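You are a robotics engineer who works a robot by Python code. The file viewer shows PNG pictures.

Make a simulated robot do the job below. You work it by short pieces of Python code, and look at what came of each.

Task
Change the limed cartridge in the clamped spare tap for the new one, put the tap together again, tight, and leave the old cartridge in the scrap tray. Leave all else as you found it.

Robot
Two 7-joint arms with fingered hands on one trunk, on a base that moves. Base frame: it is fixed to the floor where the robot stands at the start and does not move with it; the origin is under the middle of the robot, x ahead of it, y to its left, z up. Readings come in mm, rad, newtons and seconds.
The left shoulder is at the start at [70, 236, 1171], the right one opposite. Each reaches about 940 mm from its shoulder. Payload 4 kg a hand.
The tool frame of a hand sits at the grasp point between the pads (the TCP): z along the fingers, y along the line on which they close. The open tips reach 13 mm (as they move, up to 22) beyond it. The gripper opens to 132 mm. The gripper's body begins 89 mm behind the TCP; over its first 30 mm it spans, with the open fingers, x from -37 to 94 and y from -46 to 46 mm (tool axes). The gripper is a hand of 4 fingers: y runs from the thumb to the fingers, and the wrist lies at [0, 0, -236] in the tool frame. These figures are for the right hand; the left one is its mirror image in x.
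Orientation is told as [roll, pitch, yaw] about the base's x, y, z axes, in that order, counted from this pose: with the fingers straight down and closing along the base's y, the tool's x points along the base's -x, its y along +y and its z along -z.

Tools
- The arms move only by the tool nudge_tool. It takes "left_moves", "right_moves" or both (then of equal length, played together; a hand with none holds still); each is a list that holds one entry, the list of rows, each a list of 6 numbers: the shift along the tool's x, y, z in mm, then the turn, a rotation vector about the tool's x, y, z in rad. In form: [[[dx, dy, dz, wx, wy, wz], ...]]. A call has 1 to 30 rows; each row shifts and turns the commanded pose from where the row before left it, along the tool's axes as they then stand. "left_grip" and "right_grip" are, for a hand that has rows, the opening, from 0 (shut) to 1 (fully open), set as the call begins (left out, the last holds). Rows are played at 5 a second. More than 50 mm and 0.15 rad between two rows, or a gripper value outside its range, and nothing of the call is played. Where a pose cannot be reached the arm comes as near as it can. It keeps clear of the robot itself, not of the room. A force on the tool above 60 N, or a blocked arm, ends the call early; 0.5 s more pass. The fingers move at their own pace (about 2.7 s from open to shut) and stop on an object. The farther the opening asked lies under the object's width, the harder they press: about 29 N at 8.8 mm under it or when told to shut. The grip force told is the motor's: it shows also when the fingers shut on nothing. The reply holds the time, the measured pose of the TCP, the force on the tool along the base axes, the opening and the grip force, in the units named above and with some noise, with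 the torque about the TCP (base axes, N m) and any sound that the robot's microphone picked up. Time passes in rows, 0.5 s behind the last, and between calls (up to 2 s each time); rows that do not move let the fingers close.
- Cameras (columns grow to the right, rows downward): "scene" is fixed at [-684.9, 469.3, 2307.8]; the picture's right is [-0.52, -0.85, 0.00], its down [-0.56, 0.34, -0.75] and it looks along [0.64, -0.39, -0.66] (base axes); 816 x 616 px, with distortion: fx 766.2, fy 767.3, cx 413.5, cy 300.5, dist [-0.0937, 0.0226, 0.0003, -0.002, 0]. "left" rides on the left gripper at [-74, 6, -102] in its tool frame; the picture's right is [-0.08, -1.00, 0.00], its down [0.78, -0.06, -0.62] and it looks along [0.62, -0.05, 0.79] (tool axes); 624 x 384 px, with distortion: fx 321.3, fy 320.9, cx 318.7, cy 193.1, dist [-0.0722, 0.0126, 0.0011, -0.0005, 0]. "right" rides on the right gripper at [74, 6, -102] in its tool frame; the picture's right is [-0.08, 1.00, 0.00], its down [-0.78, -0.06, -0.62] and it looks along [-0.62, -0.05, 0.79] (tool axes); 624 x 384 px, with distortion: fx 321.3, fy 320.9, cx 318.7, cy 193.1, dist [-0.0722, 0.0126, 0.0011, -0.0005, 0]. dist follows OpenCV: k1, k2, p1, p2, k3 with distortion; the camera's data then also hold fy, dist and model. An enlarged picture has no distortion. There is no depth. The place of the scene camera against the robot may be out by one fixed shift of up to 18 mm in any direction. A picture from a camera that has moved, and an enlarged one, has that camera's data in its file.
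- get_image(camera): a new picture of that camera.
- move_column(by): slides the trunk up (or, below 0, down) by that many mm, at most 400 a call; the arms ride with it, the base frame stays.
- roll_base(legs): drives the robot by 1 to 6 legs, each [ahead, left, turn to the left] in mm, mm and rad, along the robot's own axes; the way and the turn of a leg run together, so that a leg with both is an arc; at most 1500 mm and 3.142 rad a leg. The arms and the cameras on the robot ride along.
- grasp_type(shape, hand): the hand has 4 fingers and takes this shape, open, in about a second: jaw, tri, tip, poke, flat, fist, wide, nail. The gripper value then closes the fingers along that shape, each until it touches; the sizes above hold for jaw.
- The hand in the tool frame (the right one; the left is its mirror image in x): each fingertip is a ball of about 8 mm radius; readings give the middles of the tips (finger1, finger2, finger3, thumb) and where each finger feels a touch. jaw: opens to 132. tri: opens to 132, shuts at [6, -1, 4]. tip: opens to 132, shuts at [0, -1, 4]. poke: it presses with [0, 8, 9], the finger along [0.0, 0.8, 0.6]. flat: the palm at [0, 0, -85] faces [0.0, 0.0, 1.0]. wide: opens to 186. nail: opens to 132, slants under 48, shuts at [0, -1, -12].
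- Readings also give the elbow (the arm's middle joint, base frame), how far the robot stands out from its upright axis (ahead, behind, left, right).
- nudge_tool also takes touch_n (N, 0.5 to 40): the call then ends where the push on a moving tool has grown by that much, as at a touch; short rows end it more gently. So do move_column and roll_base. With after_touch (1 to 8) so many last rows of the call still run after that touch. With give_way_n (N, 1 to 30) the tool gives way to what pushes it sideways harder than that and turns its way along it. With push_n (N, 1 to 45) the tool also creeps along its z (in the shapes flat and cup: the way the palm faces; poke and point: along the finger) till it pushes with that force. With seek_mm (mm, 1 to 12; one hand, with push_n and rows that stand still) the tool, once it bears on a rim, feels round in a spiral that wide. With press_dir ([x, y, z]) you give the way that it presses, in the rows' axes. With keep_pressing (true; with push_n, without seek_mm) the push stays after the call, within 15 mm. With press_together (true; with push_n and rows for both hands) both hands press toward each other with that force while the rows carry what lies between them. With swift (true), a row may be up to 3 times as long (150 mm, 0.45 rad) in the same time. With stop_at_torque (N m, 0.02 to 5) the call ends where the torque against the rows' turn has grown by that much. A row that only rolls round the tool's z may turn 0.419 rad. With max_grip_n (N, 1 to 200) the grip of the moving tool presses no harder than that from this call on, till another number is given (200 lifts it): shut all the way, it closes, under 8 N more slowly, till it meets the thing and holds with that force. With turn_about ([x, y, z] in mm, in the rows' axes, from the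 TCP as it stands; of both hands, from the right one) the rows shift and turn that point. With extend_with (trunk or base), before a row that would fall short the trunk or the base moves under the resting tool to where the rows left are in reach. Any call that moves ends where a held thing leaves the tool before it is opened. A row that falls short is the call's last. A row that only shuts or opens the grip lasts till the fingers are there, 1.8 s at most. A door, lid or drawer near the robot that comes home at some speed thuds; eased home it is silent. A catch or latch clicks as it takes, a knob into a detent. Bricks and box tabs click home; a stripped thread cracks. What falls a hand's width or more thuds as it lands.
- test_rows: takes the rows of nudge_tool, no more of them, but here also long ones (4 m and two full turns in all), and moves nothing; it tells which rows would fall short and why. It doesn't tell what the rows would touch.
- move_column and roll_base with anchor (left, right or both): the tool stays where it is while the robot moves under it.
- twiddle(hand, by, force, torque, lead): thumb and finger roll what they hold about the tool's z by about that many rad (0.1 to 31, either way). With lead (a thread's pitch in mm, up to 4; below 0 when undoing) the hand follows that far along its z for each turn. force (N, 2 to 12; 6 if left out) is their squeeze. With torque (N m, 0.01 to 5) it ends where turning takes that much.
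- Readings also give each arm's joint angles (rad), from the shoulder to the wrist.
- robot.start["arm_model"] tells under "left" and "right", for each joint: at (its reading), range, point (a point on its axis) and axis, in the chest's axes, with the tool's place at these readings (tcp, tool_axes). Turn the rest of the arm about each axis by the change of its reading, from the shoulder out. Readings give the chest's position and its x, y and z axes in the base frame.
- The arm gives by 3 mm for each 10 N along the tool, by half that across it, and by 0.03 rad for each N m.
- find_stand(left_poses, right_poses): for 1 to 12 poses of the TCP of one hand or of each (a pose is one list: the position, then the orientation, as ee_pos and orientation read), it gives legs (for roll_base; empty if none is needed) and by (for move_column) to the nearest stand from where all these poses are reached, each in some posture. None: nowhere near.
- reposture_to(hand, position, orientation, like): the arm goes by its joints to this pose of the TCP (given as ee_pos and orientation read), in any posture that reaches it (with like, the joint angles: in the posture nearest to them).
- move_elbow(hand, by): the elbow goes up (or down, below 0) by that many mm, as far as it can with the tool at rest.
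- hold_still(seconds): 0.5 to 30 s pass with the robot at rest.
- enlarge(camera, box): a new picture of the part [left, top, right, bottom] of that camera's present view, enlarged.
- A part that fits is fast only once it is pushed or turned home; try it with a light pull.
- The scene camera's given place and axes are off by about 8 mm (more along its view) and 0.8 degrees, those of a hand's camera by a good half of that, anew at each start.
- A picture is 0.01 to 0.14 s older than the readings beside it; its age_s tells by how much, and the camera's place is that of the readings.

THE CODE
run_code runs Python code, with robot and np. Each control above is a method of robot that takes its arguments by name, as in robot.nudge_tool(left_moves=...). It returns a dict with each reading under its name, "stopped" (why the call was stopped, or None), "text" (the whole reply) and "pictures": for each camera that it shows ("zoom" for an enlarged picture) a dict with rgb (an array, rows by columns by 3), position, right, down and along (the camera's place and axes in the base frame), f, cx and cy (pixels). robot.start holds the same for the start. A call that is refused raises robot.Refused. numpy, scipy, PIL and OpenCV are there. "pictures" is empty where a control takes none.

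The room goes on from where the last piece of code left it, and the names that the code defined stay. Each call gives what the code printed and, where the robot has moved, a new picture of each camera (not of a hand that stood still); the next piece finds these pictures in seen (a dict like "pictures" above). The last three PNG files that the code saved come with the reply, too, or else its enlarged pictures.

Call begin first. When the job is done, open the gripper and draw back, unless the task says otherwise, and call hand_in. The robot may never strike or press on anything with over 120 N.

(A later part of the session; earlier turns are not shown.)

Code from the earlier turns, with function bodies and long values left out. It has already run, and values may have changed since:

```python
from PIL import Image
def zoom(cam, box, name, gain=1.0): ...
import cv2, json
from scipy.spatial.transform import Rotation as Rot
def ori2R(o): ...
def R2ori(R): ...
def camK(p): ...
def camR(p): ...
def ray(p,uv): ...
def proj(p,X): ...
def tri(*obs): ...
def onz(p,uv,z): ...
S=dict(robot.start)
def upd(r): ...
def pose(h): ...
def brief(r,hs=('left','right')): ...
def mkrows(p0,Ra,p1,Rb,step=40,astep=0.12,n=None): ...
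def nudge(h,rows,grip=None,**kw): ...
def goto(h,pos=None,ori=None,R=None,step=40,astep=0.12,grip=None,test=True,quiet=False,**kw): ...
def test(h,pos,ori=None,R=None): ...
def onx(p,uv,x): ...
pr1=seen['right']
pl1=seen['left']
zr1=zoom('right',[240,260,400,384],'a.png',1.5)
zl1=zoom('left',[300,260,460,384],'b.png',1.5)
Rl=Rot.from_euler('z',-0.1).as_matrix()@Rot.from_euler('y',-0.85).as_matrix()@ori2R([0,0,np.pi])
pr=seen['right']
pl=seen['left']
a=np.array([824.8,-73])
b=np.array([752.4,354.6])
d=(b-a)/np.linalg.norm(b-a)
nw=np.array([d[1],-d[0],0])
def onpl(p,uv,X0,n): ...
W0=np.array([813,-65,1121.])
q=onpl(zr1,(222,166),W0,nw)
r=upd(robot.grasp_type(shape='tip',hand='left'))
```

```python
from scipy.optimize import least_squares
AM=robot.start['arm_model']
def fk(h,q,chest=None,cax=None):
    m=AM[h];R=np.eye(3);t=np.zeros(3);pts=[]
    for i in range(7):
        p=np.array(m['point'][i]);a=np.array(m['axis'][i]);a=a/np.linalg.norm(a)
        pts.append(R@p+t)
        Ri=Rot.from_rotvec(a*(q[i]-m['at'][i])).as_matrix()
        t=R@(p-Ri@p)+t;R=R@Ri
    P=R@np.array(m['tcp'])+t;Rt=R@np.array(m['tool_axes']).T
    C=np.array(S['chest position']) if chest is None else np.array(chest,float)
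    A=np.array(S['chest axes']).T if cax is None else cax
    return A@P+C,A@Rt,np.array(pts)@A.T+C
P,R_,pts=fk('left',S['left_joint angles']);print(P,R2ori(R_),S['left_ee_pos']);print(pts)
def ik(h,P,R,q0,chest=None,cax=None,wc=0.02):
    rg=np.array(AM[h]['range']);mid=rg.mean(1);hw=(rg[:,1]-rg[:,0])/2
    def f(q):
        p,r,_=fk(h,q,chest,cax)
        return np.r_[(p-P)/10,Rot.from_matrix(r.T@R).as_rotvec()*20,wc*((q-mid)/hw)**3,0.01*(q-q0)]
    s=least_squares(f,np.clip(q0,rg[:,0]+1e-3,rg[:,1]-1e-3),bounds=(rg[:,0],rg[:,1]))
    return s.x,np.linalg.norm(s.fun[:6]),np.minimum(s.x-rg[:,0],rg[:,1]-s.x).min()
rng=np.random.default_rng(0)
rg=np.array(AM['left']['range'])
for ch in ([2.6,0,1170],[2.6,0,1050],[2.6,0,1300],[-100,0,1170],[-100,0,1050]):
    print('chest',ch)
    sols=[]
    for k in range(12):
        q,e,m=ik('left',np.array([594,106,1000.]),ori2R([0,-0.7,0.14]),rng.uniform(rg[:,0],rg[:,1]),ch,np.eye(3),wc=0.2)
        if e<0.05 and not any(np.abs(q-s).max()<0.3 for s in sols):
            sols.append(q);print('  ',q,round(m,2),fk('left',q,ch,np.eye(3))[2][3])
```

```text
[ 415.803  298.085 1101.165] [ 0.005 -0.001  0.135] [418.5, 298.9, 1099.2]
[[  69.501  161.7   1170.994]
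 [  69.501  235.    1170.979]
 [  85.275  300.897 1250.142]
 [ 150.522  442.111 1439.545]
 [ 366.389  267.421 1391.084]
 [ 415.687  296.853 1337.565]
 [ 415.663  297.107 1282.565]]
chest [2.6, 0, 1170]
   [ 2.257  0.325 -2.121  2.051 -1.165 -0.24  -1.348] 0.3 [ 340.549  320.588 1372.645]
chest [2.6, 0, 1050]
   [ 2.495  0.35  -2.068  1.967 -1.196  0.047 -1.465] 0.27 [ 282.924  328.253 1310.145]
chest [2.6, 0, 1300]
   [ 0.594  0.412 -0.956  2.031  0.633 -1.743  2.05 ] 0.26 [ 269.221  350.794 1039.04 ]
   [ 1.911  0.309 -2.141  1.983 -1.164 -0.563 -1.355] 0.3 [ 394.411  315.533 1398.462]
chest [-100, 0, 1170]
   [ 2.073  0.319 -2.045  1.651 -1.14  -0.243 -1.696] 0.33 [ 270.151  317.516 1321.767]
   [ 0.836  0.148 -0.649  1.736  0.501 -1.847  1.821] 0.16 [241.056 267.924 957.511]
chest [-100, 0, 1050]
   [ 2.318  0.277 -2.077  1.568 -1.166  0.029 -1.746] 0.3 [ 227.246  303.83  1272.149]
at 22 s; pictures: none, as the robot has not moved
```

```python
def scan(h,ch,q0,th=0.7,z=990,yaws=None,flip=0):
    out=[];q=q0
    q,e,m=ik(h,np.array([594,106,z]),ori2R([0,-th,0.14]),q,ch,np.eye(3),wc=0.2)
    qc=q.copy();res={}
    for sg in(1,-1):
        q=qc.copy()
        for y in np.arange(0,1.11,0.1):
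            qn,e,m=ik(h,np.array([594,106,z]),ori2R([0,-th,0.14+sg*y]),q,ch,np.eye(3),wc=0.2)
            res[round(sg*y,1)]=(e,m,np.abs(qn-q).max(),qn);q=qn
    ks=sorted(res)
    return ks,res
for ch in ([2.6,0,1170],[2.6,0,1050],[2.6,0,1300],[2.6,0,1400],[-100,0,1170],[-100,0,1300],[-100,-120,1170],[-100,-120,1300]):
  for nm,q0 in (('up',[2.257,0.325,-2.121,2.051,-1.165,-0.24,-1.348]),('down',[0.594,0.412,-0.956,2.031,0.633,-1.743,2.05])):
    ks,res=scan('left',ch,np.array(q0))
    print(ch,nm,'margin',' '.join('%.2f'%res[k][1] if res[k][0]<0.05 else 'XXXX' for k in ks[::2]),'maxstep %.2f'%max(res[k][2] for k in ks))
```

```text
[2.6, 0, 1170] up margin 0.04 0.26 0.43 0.40 0.36 0.32 0.29 0.26 0.23 0.19 0.14 0.06 maxstep 0.17
[2.6, 0, 1170] down margin XXXX XXXX 0.00 0.04 0.06 0.02 XXXX XXXX XXXX XXXX XXXX XXXX maxstep 0.46
[2.6, 0, 1050] up margin 0.15 0.37 0.42 0.36 0.32 0.29 0.26 0.24 0.21 0.17 0.12 0.00 maxstep 0.14
[2.6, 0, 1050] down margin XXXX XXXX XXXX XXXX XXXX XXXX XXXX XXXX XXXX XXXX XXXX XXXX maxstep 0.15
[2.6, 0, 1300] up margin 0.00 0.07 0.29 0.47 0.43 0.33 0.28 0.24 0.20 0.16 0.11 0.06 maxstep 0.30
[2.6, 0, 1300] down margin 0.03 0.16 0.22 0.34 0.42 0.34 0.23 0.10 0.00 XXXX XXXX XXXX maxstep 0.31
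[2.6, 0, 1400] up margin XXXX 0.00 0.12 0.35 0.61 0.41 0.26 0.20 0.16 0.11 0.07 0.01 maxstep 0.30
[2.6, 0, 1400] down margin 0.42 0.36 0.32 0.44 0.52 0.63 0.48 0.32 0.18 0.06 XXXX XXXX maxstep 0.44
[-100, 0, 1170] up margin 0.02 0.16 0.35 0.53 0.44 0.36 0.30 0.25 0.19 0.12 0.03 XXXX maxstep 0.15
[-100, 0, 1170] down margin 0.00 0.07 0.15 0.21 0.23 0.21 0.14 0.06 0.00 XXXX XXXX XXXX maxstep 1.09
[-100, 0, 1300] up margin 0.00 0.08 0.24 0.44 0.57 0.42 0.32 0.24 0.17 0.10 0.00 XXXX maxstep 0.21
[-100, 0, 1300] down margin XXXX XXXX 0.04 0.22 0.35 0.49 0.42 0.30 0.19 0.10 0.03 0.00 maxstep 0.43
[-100, -120, 1170] up margin 0.00 0.00 0.13 0.34 0.46 0.37 0.31 0.26 0.22 0.17 0.12 0.02 maxstep 0.22
[-100, -120, 1170] down margin XXXX 0.00 0.06 0.14 0.20 0.21 0.18 0.11 0.03 XXXX XXXX XXXX maxstep 0.40
[-100, -120, 1300] up margin XXXX 0.00 0.04 0.22 0.43 0.53 0.38 0.29 0.23 0.17 0.11 0.03 maxstep 0.21
[-100, -120, 1300] down margin 0.11 0.18 0.14 0.10 0.27 0.43 0.48 0.38 0.26 0.15 0.06 0.00 maxstep 1.44
at 22 s; pictures: none, as the robot has not moved
```

```python
q0=np.array(S['left_joint angles'])
for P in ([400,330,1100],[370,380,1100],[340,420,1100]):
    q1,e,m=ik('left',np.array(P,float),ori2R([0,-0.1,0.14]),np.array([2.4,0.5,-2.1,2.05,-1.165,0.6,-1.348]),wc=0.2)
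    print(P,q1,e,m)
    for s in np.linspace(0,1,7):
        p,r,pts=fk('left',q0+(q1-q0)*s);print('   tcp',p.round(),'wrist',pts[5].round(),'elbow',pts[3].round())
```

```text
[400, 330, 1100] [ 2.928  0.947 -2.42   2.188 -1.466  0.655 -2.031] 0.004962561142034411 2.220446049250313e-16
   tcp [ 416.  298. 1101.] wrist [ 416.  297. 1338.] elbow [ 151.  442. 1440.]
   tcp [ 381.  400. 1117.] wrist [ 340.  444. 1346.] elbow [  33.  514. 1377.]
   tcp [ 369.  403. 1078.] wrist [ 309.  508. 1282.] elbow [   1.  562. 1270.]
   tcp [ 387.  335. 1051.] wrist [ 344.  482. 1231.] elbow [  53.  583. 1193.]
   tcp [ 400.  264. 1049.] wrist [ 390.  407. 1238.] elbow [ 137.  576. 1198.]
   tcp [ 403.  255. 1059.] wrist [ 402.  340. 1280.] elbow [ 181.  548. 1278.]
   tcp [ 400.  330. 1100.] wrist [ 377.  327. 1335.] elbow [ 139.  505. 1381.]
[370, 380, 1100] [ 2.967  0.909 -2.566  2.158 -1.466  0.657 -2.126] 3.634486080063229 4.440892098500626e-15
   tcp [ 416.  298. 1101.] wrist [ 416.  297. 1338.] elbow [ 151.  442. 1440.]
   tcp [ 380.  404. 1112.] wrist [ 340.  451. 1341.] elbow [  33.  516. 1375.]
   tcp [ 367.  404. 1067.] wrist [ 312.  513. 1269.] elbow [   3.  564. 1265.]
   tcp [ 386.  332. 1035.] wrist [ 353.  482. 1214.] elbow [  60.  583. 1190.]
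   tcp [ 396.  264. 1029.] wrist [ 401.  404. 1220.] elbow [ 146.  574. 1200.]
   tcp [ 399.  268. 1038.] wrist [ 413.  344. 1262.] elbow [ 185.  543. 1286.]
   tcp [ 392.  361. 1086.] wrist [ 385.  347. 1322.] elbow [ 135.  498. 1390.]
[340, 420, 1100] [ 2.967  0.892 -2.566  2.244 -1.466  0.607 -2.05 ] 7.882228433481872 4.440892098500626e-16
   tcp [ 416.  298. 1101.] wrist [ 416.  297. 1338.] elbow [ 151.  442. 1440.]
   tcp [ 378.  403. 1109.] wrist [ 339.  448. 1337.] elbow [  33.  516. 1374.]
   tcp [ 364.  398. 1060.] wrist [ 312.  505. 1265.] elbow [   4.  565. 1264.]
   tcp [ 380.  322. 1028.] wrist [ 350.  468. 1211.] elbow [  63.  583. 1189.]
   tcp [ 386.  255. 1020.] wrist [ 393.  387. 1216.] elbow [ 149.  573. 1201.]
   tcp [ 387.  265. 1026.] wrist [ 400.  327. 1254.] elbow [ 188.  541. 1289.]
   tcp [ 380.  364. 1073.] wrist [ 372.  331. 1307.] elbow [ 136.  495. 1394.]
at 22 s; pictures: none, as the robot has not moved
```

```python
pl=seen['left']
for uv in [(152,2),(170,80),(192,180),(205,255)]: print(onz(pl,uv,0).round())
for P,th in (([470,230,1110],0.45),([490,200,1100],0.55)):
    q1,e,m=ik('left',np.array(P,float),ori2R([0,-th,0.14]),np.array([2.4,0.5,-2.1,2.05,-1.165,0.2,-1.348]),wc=0.2)
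    print(P,q1,e,m)
    for s in np.linspace(0,1,7):
        p,r,pts=fk('left',q0+(q1-q0)*s);print('   tcp',p.round(),'wrist',pts[5].round(),'elbow',pts[3].round())
```

```text
[244. 839.   0.]
[-18. 791.  -0.]
[-483.  717.    0.]
[-1010.   660.     0.]
[470, 230, 1110] [ 2.68   0.797 -2.072  2.291 -1.335  0.325 -1.607] 0.0025777303417227194 0.13074244786035738
   tcp [ 416.  298. 1101.] wrist [ 416.  297. 1338.] elbow [ 151.  442. 1440.]
   tcp [ 397.  390. 1114.] wrist [ 347.  431. 1341.] elbow [  43.  518. 1373.]
   tcp [ 399.  388. 1080.] wrist [ 323.  481. 1284.] elbow [  19.  567. 1267.]
   tcp [ 427.  312. 1060.] wrist [ 356.  444. 1243.] elbow [  79.  583. 1192.]
   tcp [ 445.  221. 1065.] wrist [ 392.  353. 1254.] elbow [ 171.  567. 1198.]
   tcp [ 452.  181. 1075.] wrist [ 392.  262. 1289.] elbow [ 227.  525. 1283.]
   tcp [ 470.  230. 1110.] wrist [ 368.  216. 1323.] elbow [ 200.  464. 1399.]
[490, 200, 1100] [ 2.621  0.703 -2.051  2.315 -1.288  0.184 -1.482] 0.002635995572199854 0.1780283965730889
   tcp [ 416.  298. 1101.] wrist [ 416.  297. 1338.] elbow [ 151.  442. 1440.]
   tcp [ 401.  389. 1109.] wrist [ 350.  430. 1336.] elbow [  46.  521. 1369.]
   tcp [ 409.  383. 1072.] wrist [ 330.  475. 1275.] elbow [  28.  570. 1260.]
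   tcp [ 441.  298. 1052.] wrist [ 366.  428. 1235.] elbow [  95.  582. 1186.]
   tcp [ 459.  198. 1058.] wrist [ 398.  327. 1247.] elbow [ 192.  560. 1197.]
   tcp [ 465.  152. 1066.] wrist [ 392.  229. 1277.] elbow [ 250.  509. 1288.]
   tcp [ 490.  200. 1100.] wrist [ 368.  183. 1302.] elbow [ 223.  438. 1409.]
at 22 s; pictures: none, as the robot has not moved
```

```python
P=[470,235,1125]
q1,e,m=ik('left',np.array(P,float),ori2R([0,-0.45,0.14]),np.array([2.68,0.797,-2.072,2.291,-1.335,0.325,-1.607]),wc=0.2)
r=upd(robot.reposture_to(hand='left',position=P,orientation=[0,-0.45,0.14],like=[float(x) for x in q1]));brief(r);print(r['left_joint angles'],r['left_elbow'])
test('left',[540,100,1045],[0,-0.7,0.14])
```

```text
Traceback (most recent call last):
  File "code19", line 4, in <module>
    r=upd(robot.reposture_to(hand='left',position=P,orientation=[0,-0.45,0.14],like=[float(x) for x in q1]));brief(r);print(r['left_joint angles'],r['left_elbow'])
          ~~~~~~~~~~~~~~~~~~^^^^^^^^^^^^^^^^^^^^^^^^^^^^^^^^^^^^^^^^^^^^^^^^^^^^^^^^^^^^^^^^^^^^^^^^^^^^^^^
Refused: it found no way there; nothing moved
at 22 s; pictures: scene
```

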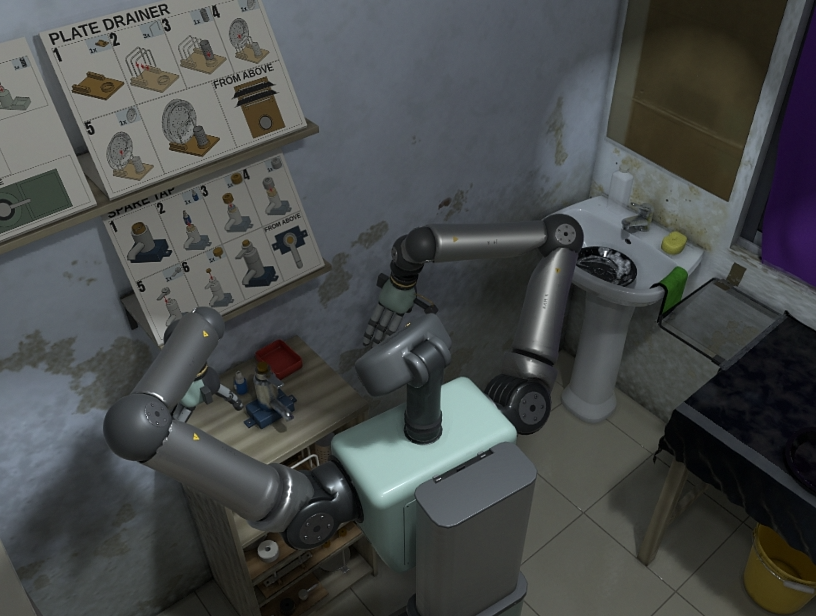

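```python
r=upd(robot.roll_base(legs=[[-200,0,0]]));brief(r);print(r['robot x, y, heading'],r['chest position'])
q0=np.array(S['left_joint angles'])
for P,th in (([300,230,1060],0.3),([320,250,1040],0.2),([330,300,1060],0.1),([330,200,1100],0.3),([300,200,1000],0.4)):
    q1,e,m=ik('left',np.array(P,float),ori2R([0,-th,0.14]),np.array([2.4,0.5,-2.1,2.05,-1.165,0.2,-1.348]),wc=0.2)
    path=np.array([fk('left',q0+(q1-q0)*s)[0] for s in np.linspace(0,1,15)])
    print(P,q1,round(e,3),round(m,2),path.min(0).round(),path.max(0).round())
```

```text
t 24.5 stopped: None
  left [ 219.6  297.1 1099.1] [0.007 0.002 0.133] F [-0.6, 0.5, 0.1] T [-0.03, 0.02, -0.02] w 131.7 g 0.0
  right [ 250.5 -170.4 1118.1] [ 0.004 -0.205  0.494] F [0.4, -0.6, -0.5] T [-0.01, 0.01, -0.03] w 131.9 g 0.0
[-202.1, 1.9, -0.003] [-197.2, -0.1, 1170.8]
[300, 230, 1060] [ 2.529  0.742 -2.149  2.133 -1.275  0.334 -1.71 ] 0.002 0.19 [ 200.  179. 1027.] [ 300.  405. 1112.]
[320, 250, 1040] [ 2.468  0.727 -2.213  1.989 -1.265  0.392 -1.85 ] 0.001 0.2 [ 203.  194. 1004.] [ 320.  413. 1112.]
[330, 300, 1060] [ 2.53   0.714 -2.347  1.808 -1.303  0.553 -2.082] 0.002 0.16 [ 202.  222. 1001.] [ 330.  422. 1114.]
[330, 200, 1100] [ 2.563  0.595 -2.161  1.964 -1.248  0.444 -1.741] 0.001 0.22 [ 208.  146. 1048.] [ 330.  402. 1115.]
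[300, 200, 1000] [ 2.375  0.696 -2.113  2.262 -1.223  0.067 -1.519] 0.002 0.24 [204. 153. 981.] [ 300.  404. 1107.]
at 25 s; pictures: scene, right, left
```

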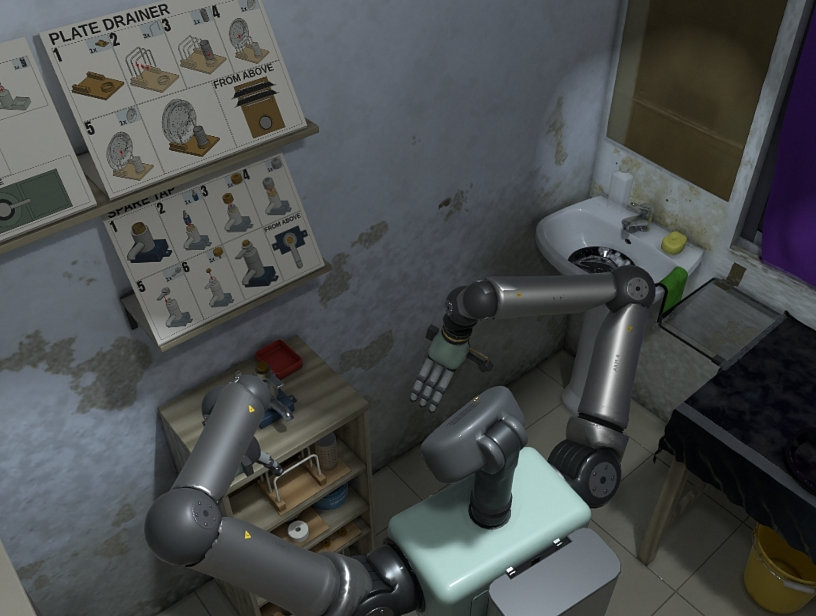

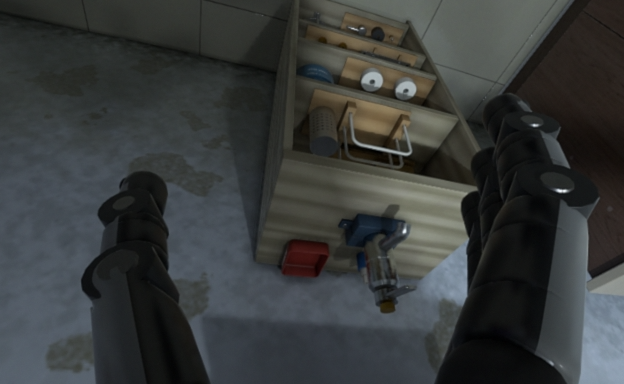

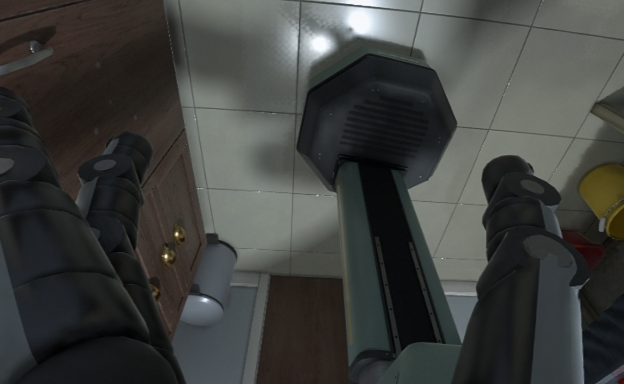

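```python
for P,th in (([300,230,1060],0.3),([300,200,1000],0.4),([320,250,1040],0.2)):
    q1,e,m=ik('left',np.array(P,float),ori2R([0,-th,0.14]),np.array([2.4,0.5,-2.1,2.05,-1.165,0.2,-1.348]),wc=0.2)
    try:
        r=upd(robot.reposture_to(hand='left',position=P,orientation=[0,-th,0.14],like=[float(x) for x in q1]));brief(r);print(r['left_joint angles'],r['left_elbow']);break
    except robot.Refused as e: print(P,e)
```

```text
t 31.6 stopped: None
  left [ 300.   230.9 1059.9] [-0.003 -0.299  0.137] F [-0.6, -0.4, 0.6] T [-0.01, 0.0, -0.01] w 131.7 g 0.1
  right [ 250.7 -170.5 1118. ] [ 0.004 -0.205  0.494] F [-1.1, -0.5, 0.1] T [-0.01, 0.0, 0.02] w 131.9 g 0.0
[2.543, 0.747, -2.15, 2.145, -1.274, 0.342, -1.707] [40.6, 448.4, 1384.5]
at 32 s; pictures: scene, left
```

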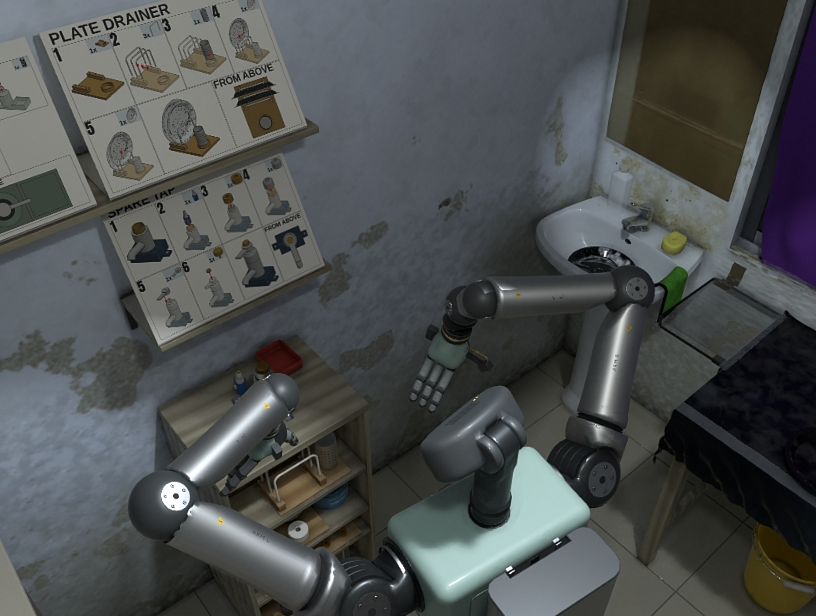

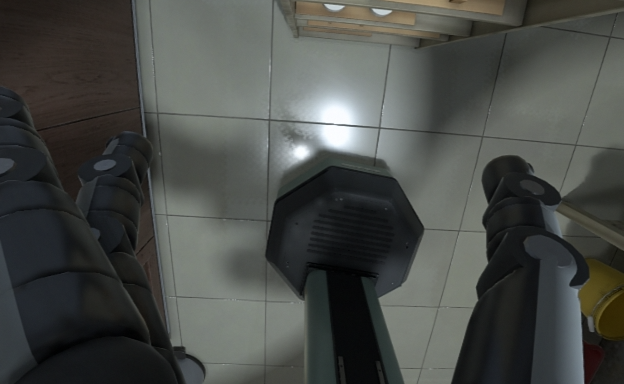

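```python
A8=0.137
eu=np.array([np.cos(A8),np.sin(A8),0]);ev=np.array([-np.sin(A8),np.cos(A8),0]);ez=np.array([0,0,1.])
L0=np.array([600.,-104,1200])
def handpts(h):
    s=-1 if h=='left' else 1
    P=[]
    for x in(-40,40):
        for y in(-46,46):
            for z in(-138,-85):P.append([x,y,z,0])
    for x in(54,94):
        for y in(-18,28):
            for z in(-124,-82):P.append([s*x,y,z,0])
    for z in(-150,-170,-190,-210):P.append([0,0,z,38])
    P.append([0,0,-236,46])
    return np.array(P,float)
def ledge_d(X):
    d=X-L0;u=d@eu;v=d@ev;z=d[...,2]
    return np.sqrt(np.maximum(-u,0)**2+np.maximum(-z,0)**2+np.maximum(np.maximum(-v,v-442),0)**2)
def clear(h,P,R):
    H=handpts(h);X=H[:,:3]@R.T+np.array(P,float)
    dl=(ledge_d(X)-H[:,3]).min();dw=(212-(X-L0)@eu-H[:,3]).min();dt=(X[:,2]-H[:,3]-848).min()
    return round(dl),round(dw),round(dt)
for th in(0.5,0.6,0.7,0.8,0.9):
    print(th,[clear('left',[594,106,1012],ori2R([0,-th,A8+y]))[0] for y in(0,0.4,0.6,0.8,1.0)],'lifted 35',[clear('left',[594,106,1047],ori2R([0,-th,A8+y]))[0] for y in(0,0.4,0.6,0.8,1.0)])
r=goto('left',[330,200,1060],[0,-0.7,A8])
r=upd(robot.roll_base(legs=[[170,0,0]]));brief(r);print(r['robot x, y, heading'],r['chest position'])
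```

```text
0.5 [32, 27, 19, 8, -8] lifted 35 [0, 0, 0, -4, -16]
0.6 [33, 33, 33, 23, 3] lifted 35 [0, 0, 0, 0, -6]
0.7 [33, 33, 33, 33, 14] lifted 35 [0, 0, 0, 0, 0]
0.8 [34, 34, 34, 34, 27] lifted 35 [1, 0, 0, 0, 0]
0.9 [41, 38, 37, 37, 37] lifted 35 [16, 6, 2, 2, 2]
t 33.0 stopped: None
  left [ 329.7  198.9 1060. ] [ 0.004 -0.703  0.136] F [0.4, -0.2, 0.9] T [0.03, 0.0, 0.01] w 131.7 g 0.1
   left joints allow a turn about the tool's z of : [1.571, -4.363]
t 35.0 stopped: None
  left [ 501.2  198.1 1059.6] [ 0.005 -0.699  0.134] F [0.2, 0.4, -0.1] T [-0.02, -0.01, -0.01] w 131.7 g 0.0
  right [ 420.2 -171.4 1116.9] [ 0.004 -0.202  0.491] F [0.1, 0.3, -0.2] T [-0.01, -0.03, 0.02] w 131.9 g 0.0
[-31.0, -1.5, -0.001] [-26.4, -0.6, 1172.2]
at 35 s; pictures: scene, right, left
```

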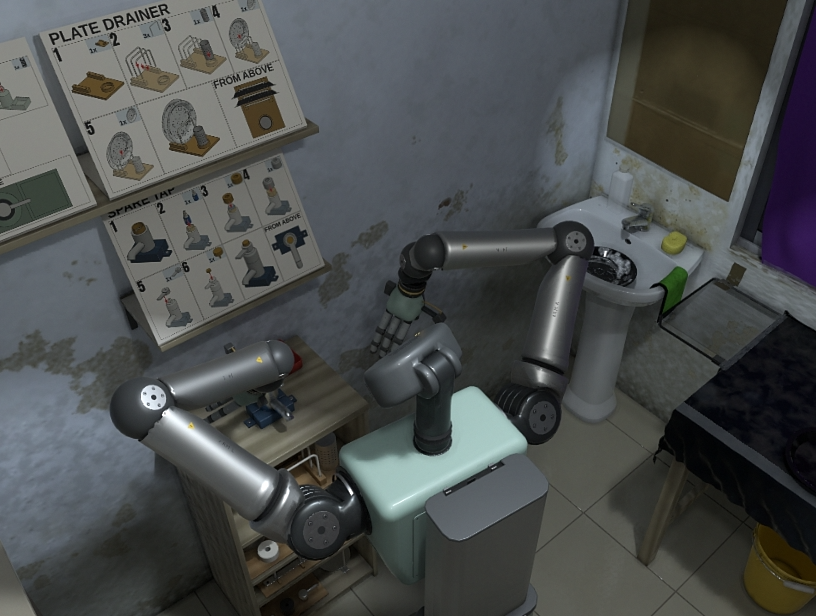

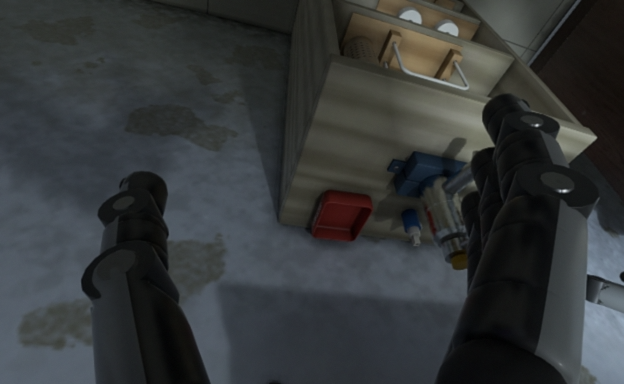

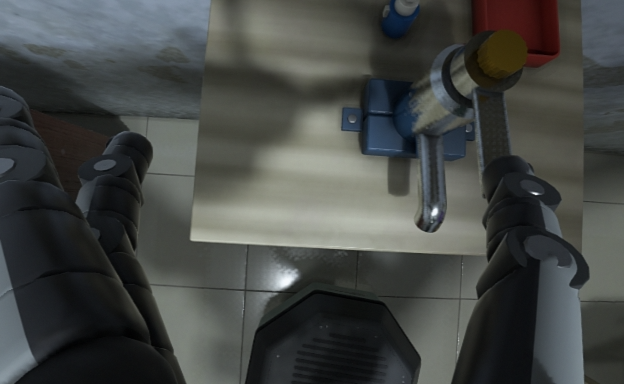

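```python
for P,o in (([600,-130,985],[0,-0.75,1.57]),([560,-130,985],[0,-0.75,1.4]),([520,-110,985],[0,-0.75,1.2])):
    print(P,clear('right',P,ori2R(o)),ik('right',np.array(P,float),ori2R(o),np.array(S['right_joint angles']),wc=0.2))
    test('right',P,o)
```

```text
[600, -130, 985] (128, 174, 133) (array([ 1.802,  0.729, -1.803,  1.381, -0.95 ,  0.738, -0.664]), np.float64(0.0008031284920759639), np.float64(0.515952614609599))
every row is in reach
right fingertips at the last pose, as now bent (base frame): [[525.0, -143.0, 966.0], [525.0, -126.0, 982.0], [525.0, -109.0, 997.0], [674.0, -127.0, 983.0]]
[560, -130, 985] (131, 220, 133) (array([ 1.726,  0.918, -1.646,  1.704, -0.928,  0.486, -0.416]), np.float64(0.0005334557497534692), np.float64(0.5378348841868479))
every row is in reach
right fingertips at the last pose, as now bent (base frame): [[484.0, -130.0, 966.0], [487.0, -113.0, 982.0], [490.0, -97.0, 997.0], [634.0, -139.0, 983.0]]
[520, -110, 985] (135, 266, 133) (array([ 1.645,  1.019, -1.522,  2.001, -0.909,  0.212, -0.11 ]), np.float64(0.0004808616559742724), np.float64(0.5126570212174464))
every row is in reach
right fingertips at the last pose, as now bent (base frame): [[446.0, -95.0, 966.0], [452.0, -79.0, 982.0], [458.0, -64.0, 997.0], [590.0, -134.0, 983.0]]
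at 35 s; pictures: scene
```

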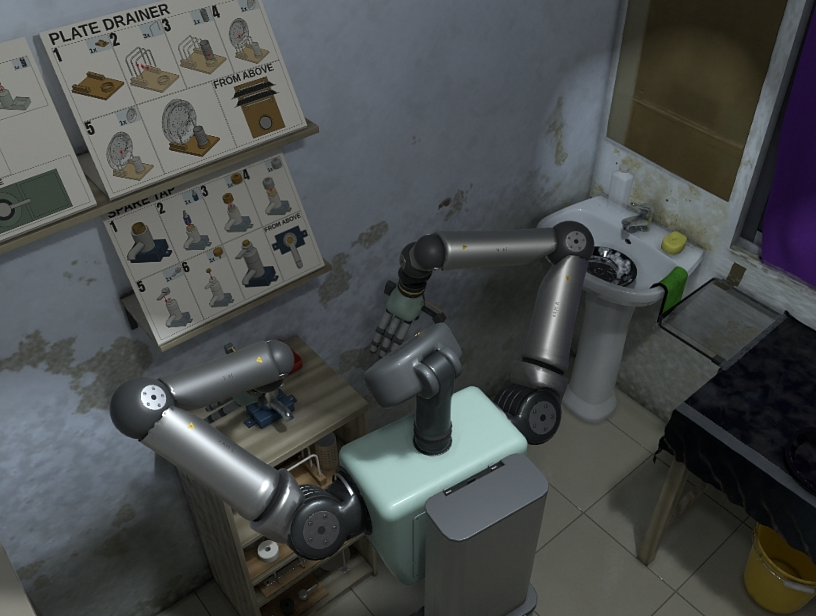

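```python
def pathclear(h,P,Rb):
    p0,Ra=pose(h);rv=Rot.from_matrix(Ra.T@Rb).as_rotvec()
    return np.array([clear(h,p0+(np.array(P)-p0)*s,Ra@Rot.from_rotvec(rv*s).as_matrix()) for s in np.linspace(0,1,15)]).min(0)
def go(h,P=None,ori=None,R=None,mincl=8,**kw):
    p0,Ra=pose(h);Rb=R if R is not None else (ori2R(ori) if ori is not None else Ra)
    P=p0 if P is None else np.array(P,float)
    c=pathclear(h,P,Rb)
    if c.min()<mincl: raise RuntimeError('clearance %s'%c)
    r=goto(h,P,R=Rb,**kw)
    if r['stopped'] or any('out of reach' in k for k in r): raise RuntimeError('move fell short: '+r['text'])
    return r
V={'left':[],'right':[]}
def snap(h):
    r=upd(robot.get_image(camera=h));p=r['pictures'][h];p=dict(p);p['tcp']=pose(h);V[h].append(p);return p
r=robot.get_image(camera='left');print(r.keys(),r['text'])
snap('left')
go('right',[520,-160,1020],[0,-0.6,1.1]);snap('right')
go('right',[600,-130,985],[0,-0.75,1.57]);snap('right')
go('left',[540,106,1045],[0,-0.8,A8]);snap('left')
go('left',[590,106,1037],[0,-0.8,A8]);snap('left')
```

```text
dict_keys(['stopped', 'text', 'taken', 'pictures']) taken
t 37.3 stopped: None
  right [ 519.5 -159.9 1020.6] [ 0.001 -0.603  1.1  ] F [-0.5, -0.4, 0.1] T [0.01, 0.0, -0.03] w 131.9 g 0.0
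   right joints allow a turn about the tool's z of : [2.967, -3.142]
t 39.4 stopped: None
  right [ 601.4 -129.6  985.1] [ 0.002 -0.751  1.57 ] F [0.4, 0.5, -0.2] T [-0.01, 0.02, 0.0] w 131.9 g 0.0
   right joints allow a turn about the tool's z of : [3.84, -2.793]
t 41.2 stopped: None
  left [ 539.   104.3 1045.3] [ 0.003 -0.797  0.134] F [0.3, -0.5, 0.2] T [0.01, -0.02, -0.01] w 131.7 g 0.0
   left joints allow a turn about the tool's z of : [1.92, -4.189]
t 42.1 stopped: None
  left [ 590.6  108.  1034.7] [-0.003 -0.8    0.135] F [0.5, -0.2, -1.0] T [0.03, 0.02, 0.02] w 131.7 g 0.0
   left joints allow a turn about the tool's z of : [1.745, -4.363]
at 42 s; pictures: scene, right, left
```

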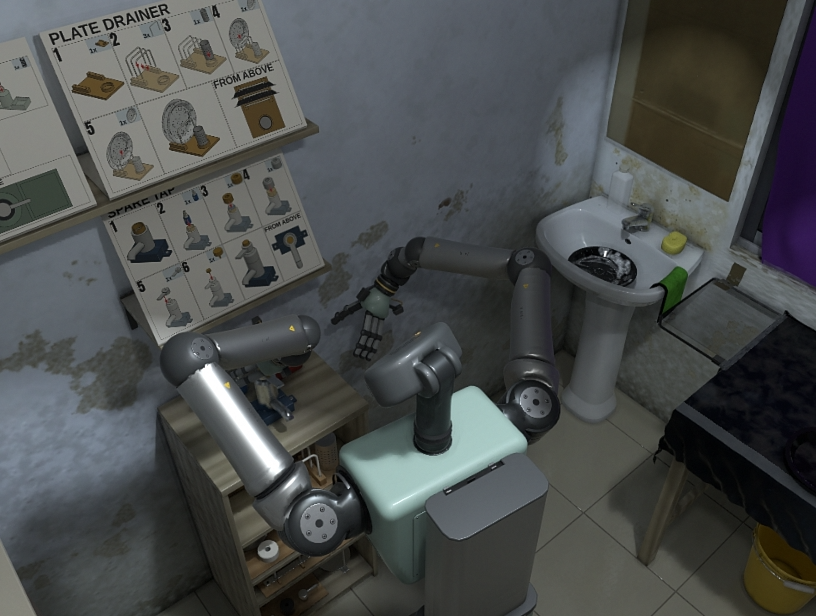

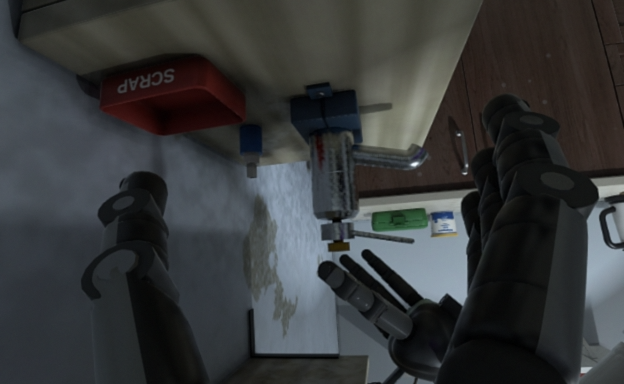

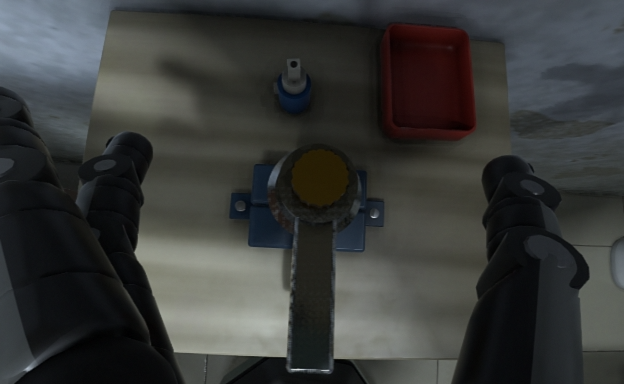

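```python
def zoomR(box,name,gain=1.5,cam='right',rot=True):
    p=robot.enlarge(camera=cam,box=[int(round(b)) for b in box])['pictures']['zoom'];im=(255*(p['rgb']/255.)**(1/gain)).astype(np.uint8)
    p=dict(p)
    if rot:
        im=im[::-1,::-1];H,W=im.shape[:2]
        p['right']=-np.array(p['right']);p['down']=-np.array(p['down']);p['cx']=W-1-p['cx'];p['cy']=H-1-p['cy'];p['rgb']=p['rgb'][::-1,::-1]
    Image.fromarray(im).save(name);return p
z1=zoomR([280,195,420,280],'a.png',1.7)
z2=zoomR([220,100,440,235],'b.png',1.7)
print(S['left_elbow'],S['left_joint angles'])
go('left',[590,106,1037],[0,-0.8,A8+0.7]);snap('left')
go('left',[590,106,1037],[0,-0.8,A8-0.7]);snap('left')
print(S['left_elbow'],S['left_joint angles'])
```

```text
[297.4, 318.9, 1389.3] [2.318, 0.325, -2.14, 2.033, -1.155, -0.286, -1.37]
t 43.8 stopped: None
  left [ 590.5  107.6 1038.4] [ 0.004 -0.8    0.844] F [0.4, -0.2, -0.3] T [-0.02, -0.03, 0.0] w 131.7 g 0.1
   left joints allow a turn about the tool's z of : [0.873, -3.84]
t 46.8 stopped: None
  left [ 590.3  105.1 1037.5] [ 0.005 -0.808 -0.57 ] F [0.2, 0.4, 0.0] T [0.02, -0.01, 0.0] w 131.7 g 0.1
   left joints allow a turn about the tool's z of : [0.698, -5.585]
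[254.7, 461.1, 1325.4] [2.264, 0.785, -2.166, 2.084, -0.651, -0.157, -2.426]
at 47 s; pictures: scene, left, a.png, b.png
```

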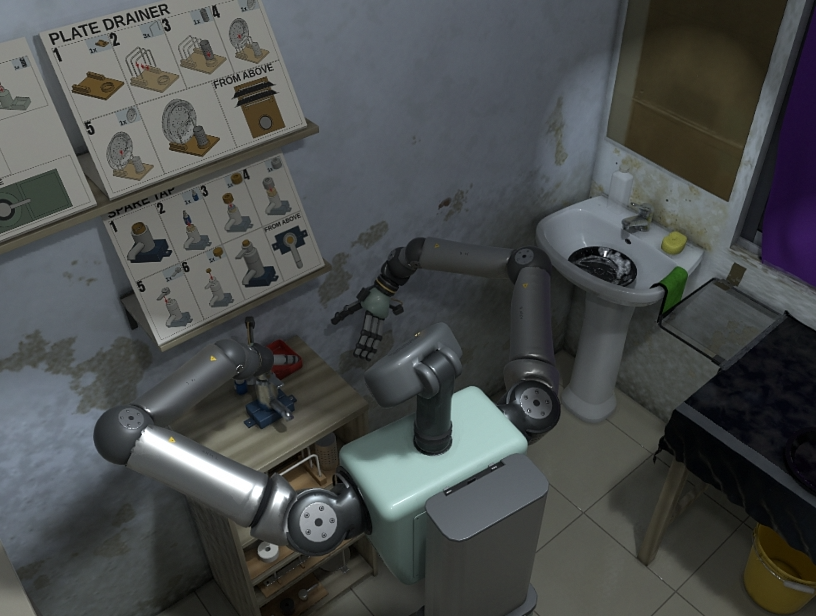

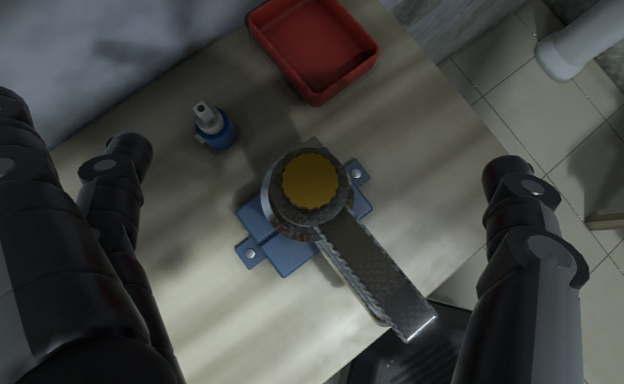

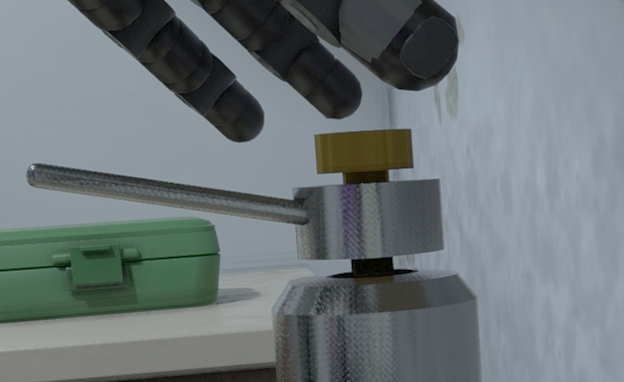

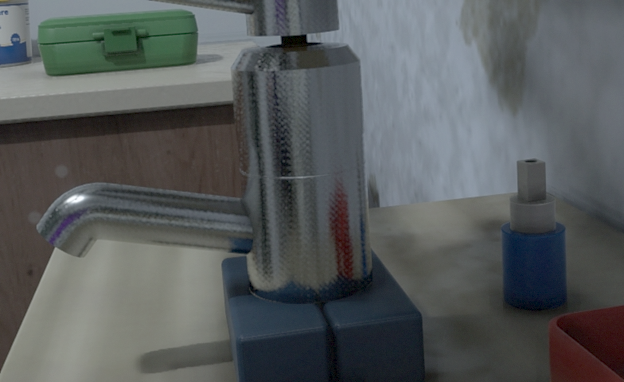

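```python
go('left',[580,200,1037],[0,-0.75,A8-0.5],quiet=True);snap('left')
go('left',[640,250,1000],[0,-0.75,A8-0.5],quiet=True);snap('left')
go('left',[560,240,1037],[0,-0.75,A8-0.3],quiet=True);snap('left')
go('left',[520,130,1060],[0,-1.15,A8-0.1],quiet=True);snap('left')
go('left',[560,60,1045],[0,-1.0,A8+0.4],quiet=True);snap('left')
go('left',[620,110,1037],[0,-0.65,A8],quiet=True);snap('left')
go('left',[560,110,1040],[0,-0.8,A8],quiet=True);snap('left')
def sheet(ims,name,cols=3,gain=1.4):
    H,W=ims[0].shape[:2];rows=(len(ims)+cols-1)//cols;out=np.zeros((rows*H,cols*W,3),np.uint8)
    for i,im in enumerate(ims): out[i//cols*H:(i//cols+1)*H,i%cols*W:(i%cols+1)*W]=im
    Image.fromarray((255*(out/255.)**(1/gain)).astype(np.uint8)).save(name)
sheet([v['rgb'] for v in V['left']],'a.png')
print(len(V['left']))
```

```text
Traceback (most recent call last):
  File "code26", line 3, in <module>
    go('left',[640,250,1000],[0,-0.75,A8-0.5],quiet=True);snap('left')
    ~~^^^^^^^^^^^^^^^^^^^^^^^^^^^^^^^^^^^^^^^^^^^^^^^^^^^
  File "code24", line 9, in go
    if c.min()<mincl: raise RuntimeError('clearance %s'%c)
                      ^^^^^^^^^^^^^^^^^^^^^^^^^^^^^^^^^^^^
RuntimeError: clearance [  7  99 187]
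at 48 s; pictures: scene, left
```

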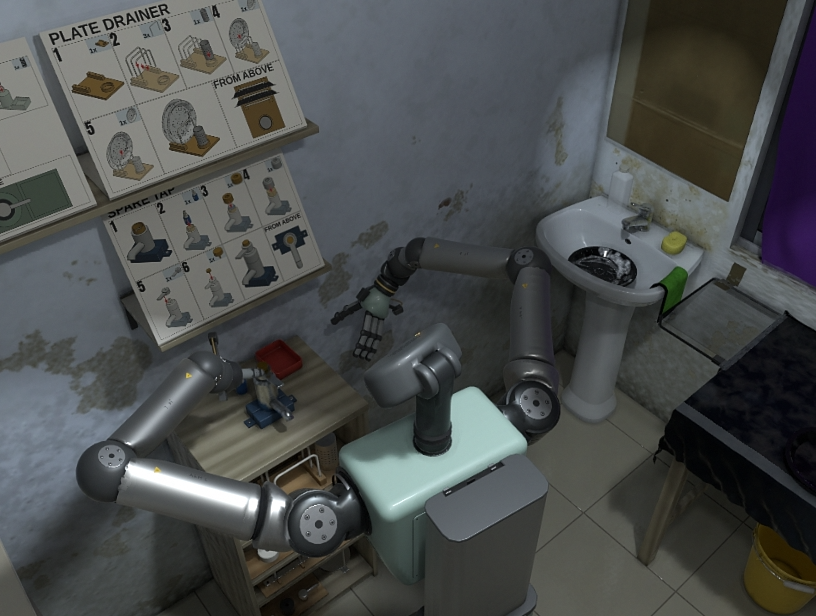

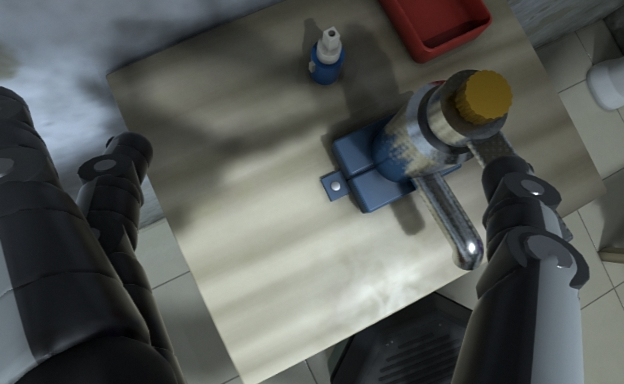

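```python
def go(h,P=None,ori=None,R=None,mincl=8,**kw):
    p0,Ra=pose(h);Rb=R if R is not None else (ori2R(ori) if ori is not None else Ra)
    P=p0 if P is None else np.array(P,float)
    c=pathclear(h,P,Rb)
    if c.min()<min(mincl,min(clear(h,p0,Ra))-1): raise RuntimeError('clearance %s'%c)
    r=goto(h,P,R=Rb,**kw)
    if r['stopped'] or any('out of reach' in k for k in r): raise RuntimeError('move fell short: '+r['text'])
    return r
go('left',[640,250,1000],[0,-0.75,A8-0.5],quiet=True);snap('left')
go('left',[560,240,1035],[0,-0.75,A8-0.3],quiet=True);snap('left')
go('left',[530,200,1050],[0,-0.9,A8-0.2],quiet=True)
go('left',[540,130,1065],[0,-1.05,A8-0.1],quiet=True);snap('left')
go('left',[560,60,1048],[0,-0.95,A8+0.4],quiet=True);snap('left')
go('left',[560,110,1040],[0,-0.8,A8],quiet=True);snap('left')
go('left',[615,110,1035],[0,-0.68,A8],quiet=True);snap('left')
def sheet(ims,name,cols=3,gain=1.4):
    H,W=ims[0].shape[:2];rows=(len(ims)+cols-1)//cols;out=np.zeros((rows*H,cols*W,3),np.uint8)
    for i,im in enumerate(ims): out[i//cols*H:(i//cols+1)*H,i%cols*W:(i%cols+1)*W]=im
    Image.fromarray((255*(out/255.)**(1/gain)).astype(np.uint8)).save(name)
sheet([v['rgb'] for v in V['left']],'a.png')
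print(len(V['left']))
```

```text
Traceback (most recent call last):
  File "code27", line 16, in <module>
    go('left',[615,110,1035],[0,-0.68,A8],quiet=True);snap('left')
    ~~^^^^^^^^^^^^^^^^^^^^^^^^^^^^^^^^^^^^^^^^^^^^^^^
  File "code27", line 6, in go
    if c.min()<min(mincl,min(clear(h,p0,Ra))-1): raise RuntimeError('clearance %s'%c)
                                                 ^^^^^^^^^^^^^^^^^^^^^^^^^^^^^^^^^^^^
RuntimeError: clearance [  6 146 225]
at 56 s; pictures: scene, left
```

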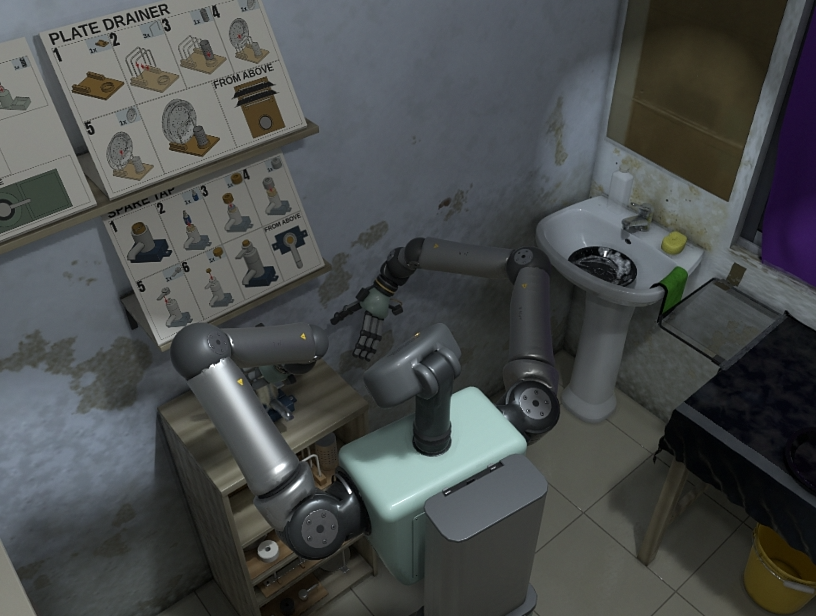

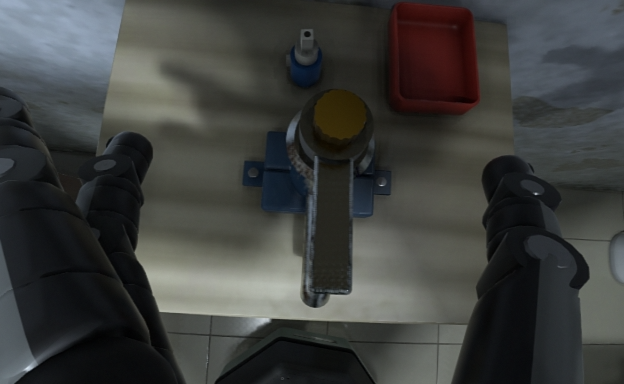

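```python
def sheet(ims,name,cols=3,gain=1.4):
    H,W=ims[0].shape[:2];rows=(len(ims)+cols-1)//cols;out=np.zeros((rows*H,cols*W,3),np.uint8)
    for i,im in enumerate(ims): out[i//cols*H:(i//cols+1)*H,i%cols*W:(i%cols+1)*W]=im
    Image.fromarray((255*(out/255.)**(1/gain)).astype(np.uint8)).save(name)
L=V['left'];print(len(L))
FP={'knob':tri((L[2],(320,178)),(L[0],(503,52)),(L[5],(487,94)))[0],
    'boltL':tri((L[2],(240,206)),(L[0],(352,119)),(L[5],(336,186)))[0],
    'boltR':tri((L[2],(374,213)),(L[4],(356,174)),(L[-1],(383,182)))[0],
    'hole':tri((L[2],(293,64)),(L[4],(201,107)),(L[5],(332,32)))[0]}
print(FP)
def crop(p,uv,r=20,s=4):
    M=np.array([[s,0,r*s-uv[0]*s],[0,s,r*s-uv[1]*s]],float)
    return cv2.warpAffine(p['rgb'],M,(2*r*s,2*r*s),flags=cv2.INTER_CUBIC)
ims=[]
for k in FP:
    for p in L:
        uv=proj(p,FP[k]);c=crop(p,uv,40,2) if k=='knob' else crop(p,uv,16,5)
        cv2.circle(c,(80,80),1,(255,0,0),-1);ims.append(c)
sheet(ims,'a.png',cols=len(L))
```

```text
11
{'knob': array([ 596.731,  108.881, 1020.685]), 'boltL': array([586.389, 171.148, 865.566]), 'boltR': array([603.715,  48.177, 863.715]), 'hole': array([699.426, 143.101, 927.429])}
at 56 s; pictures: a.png
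```

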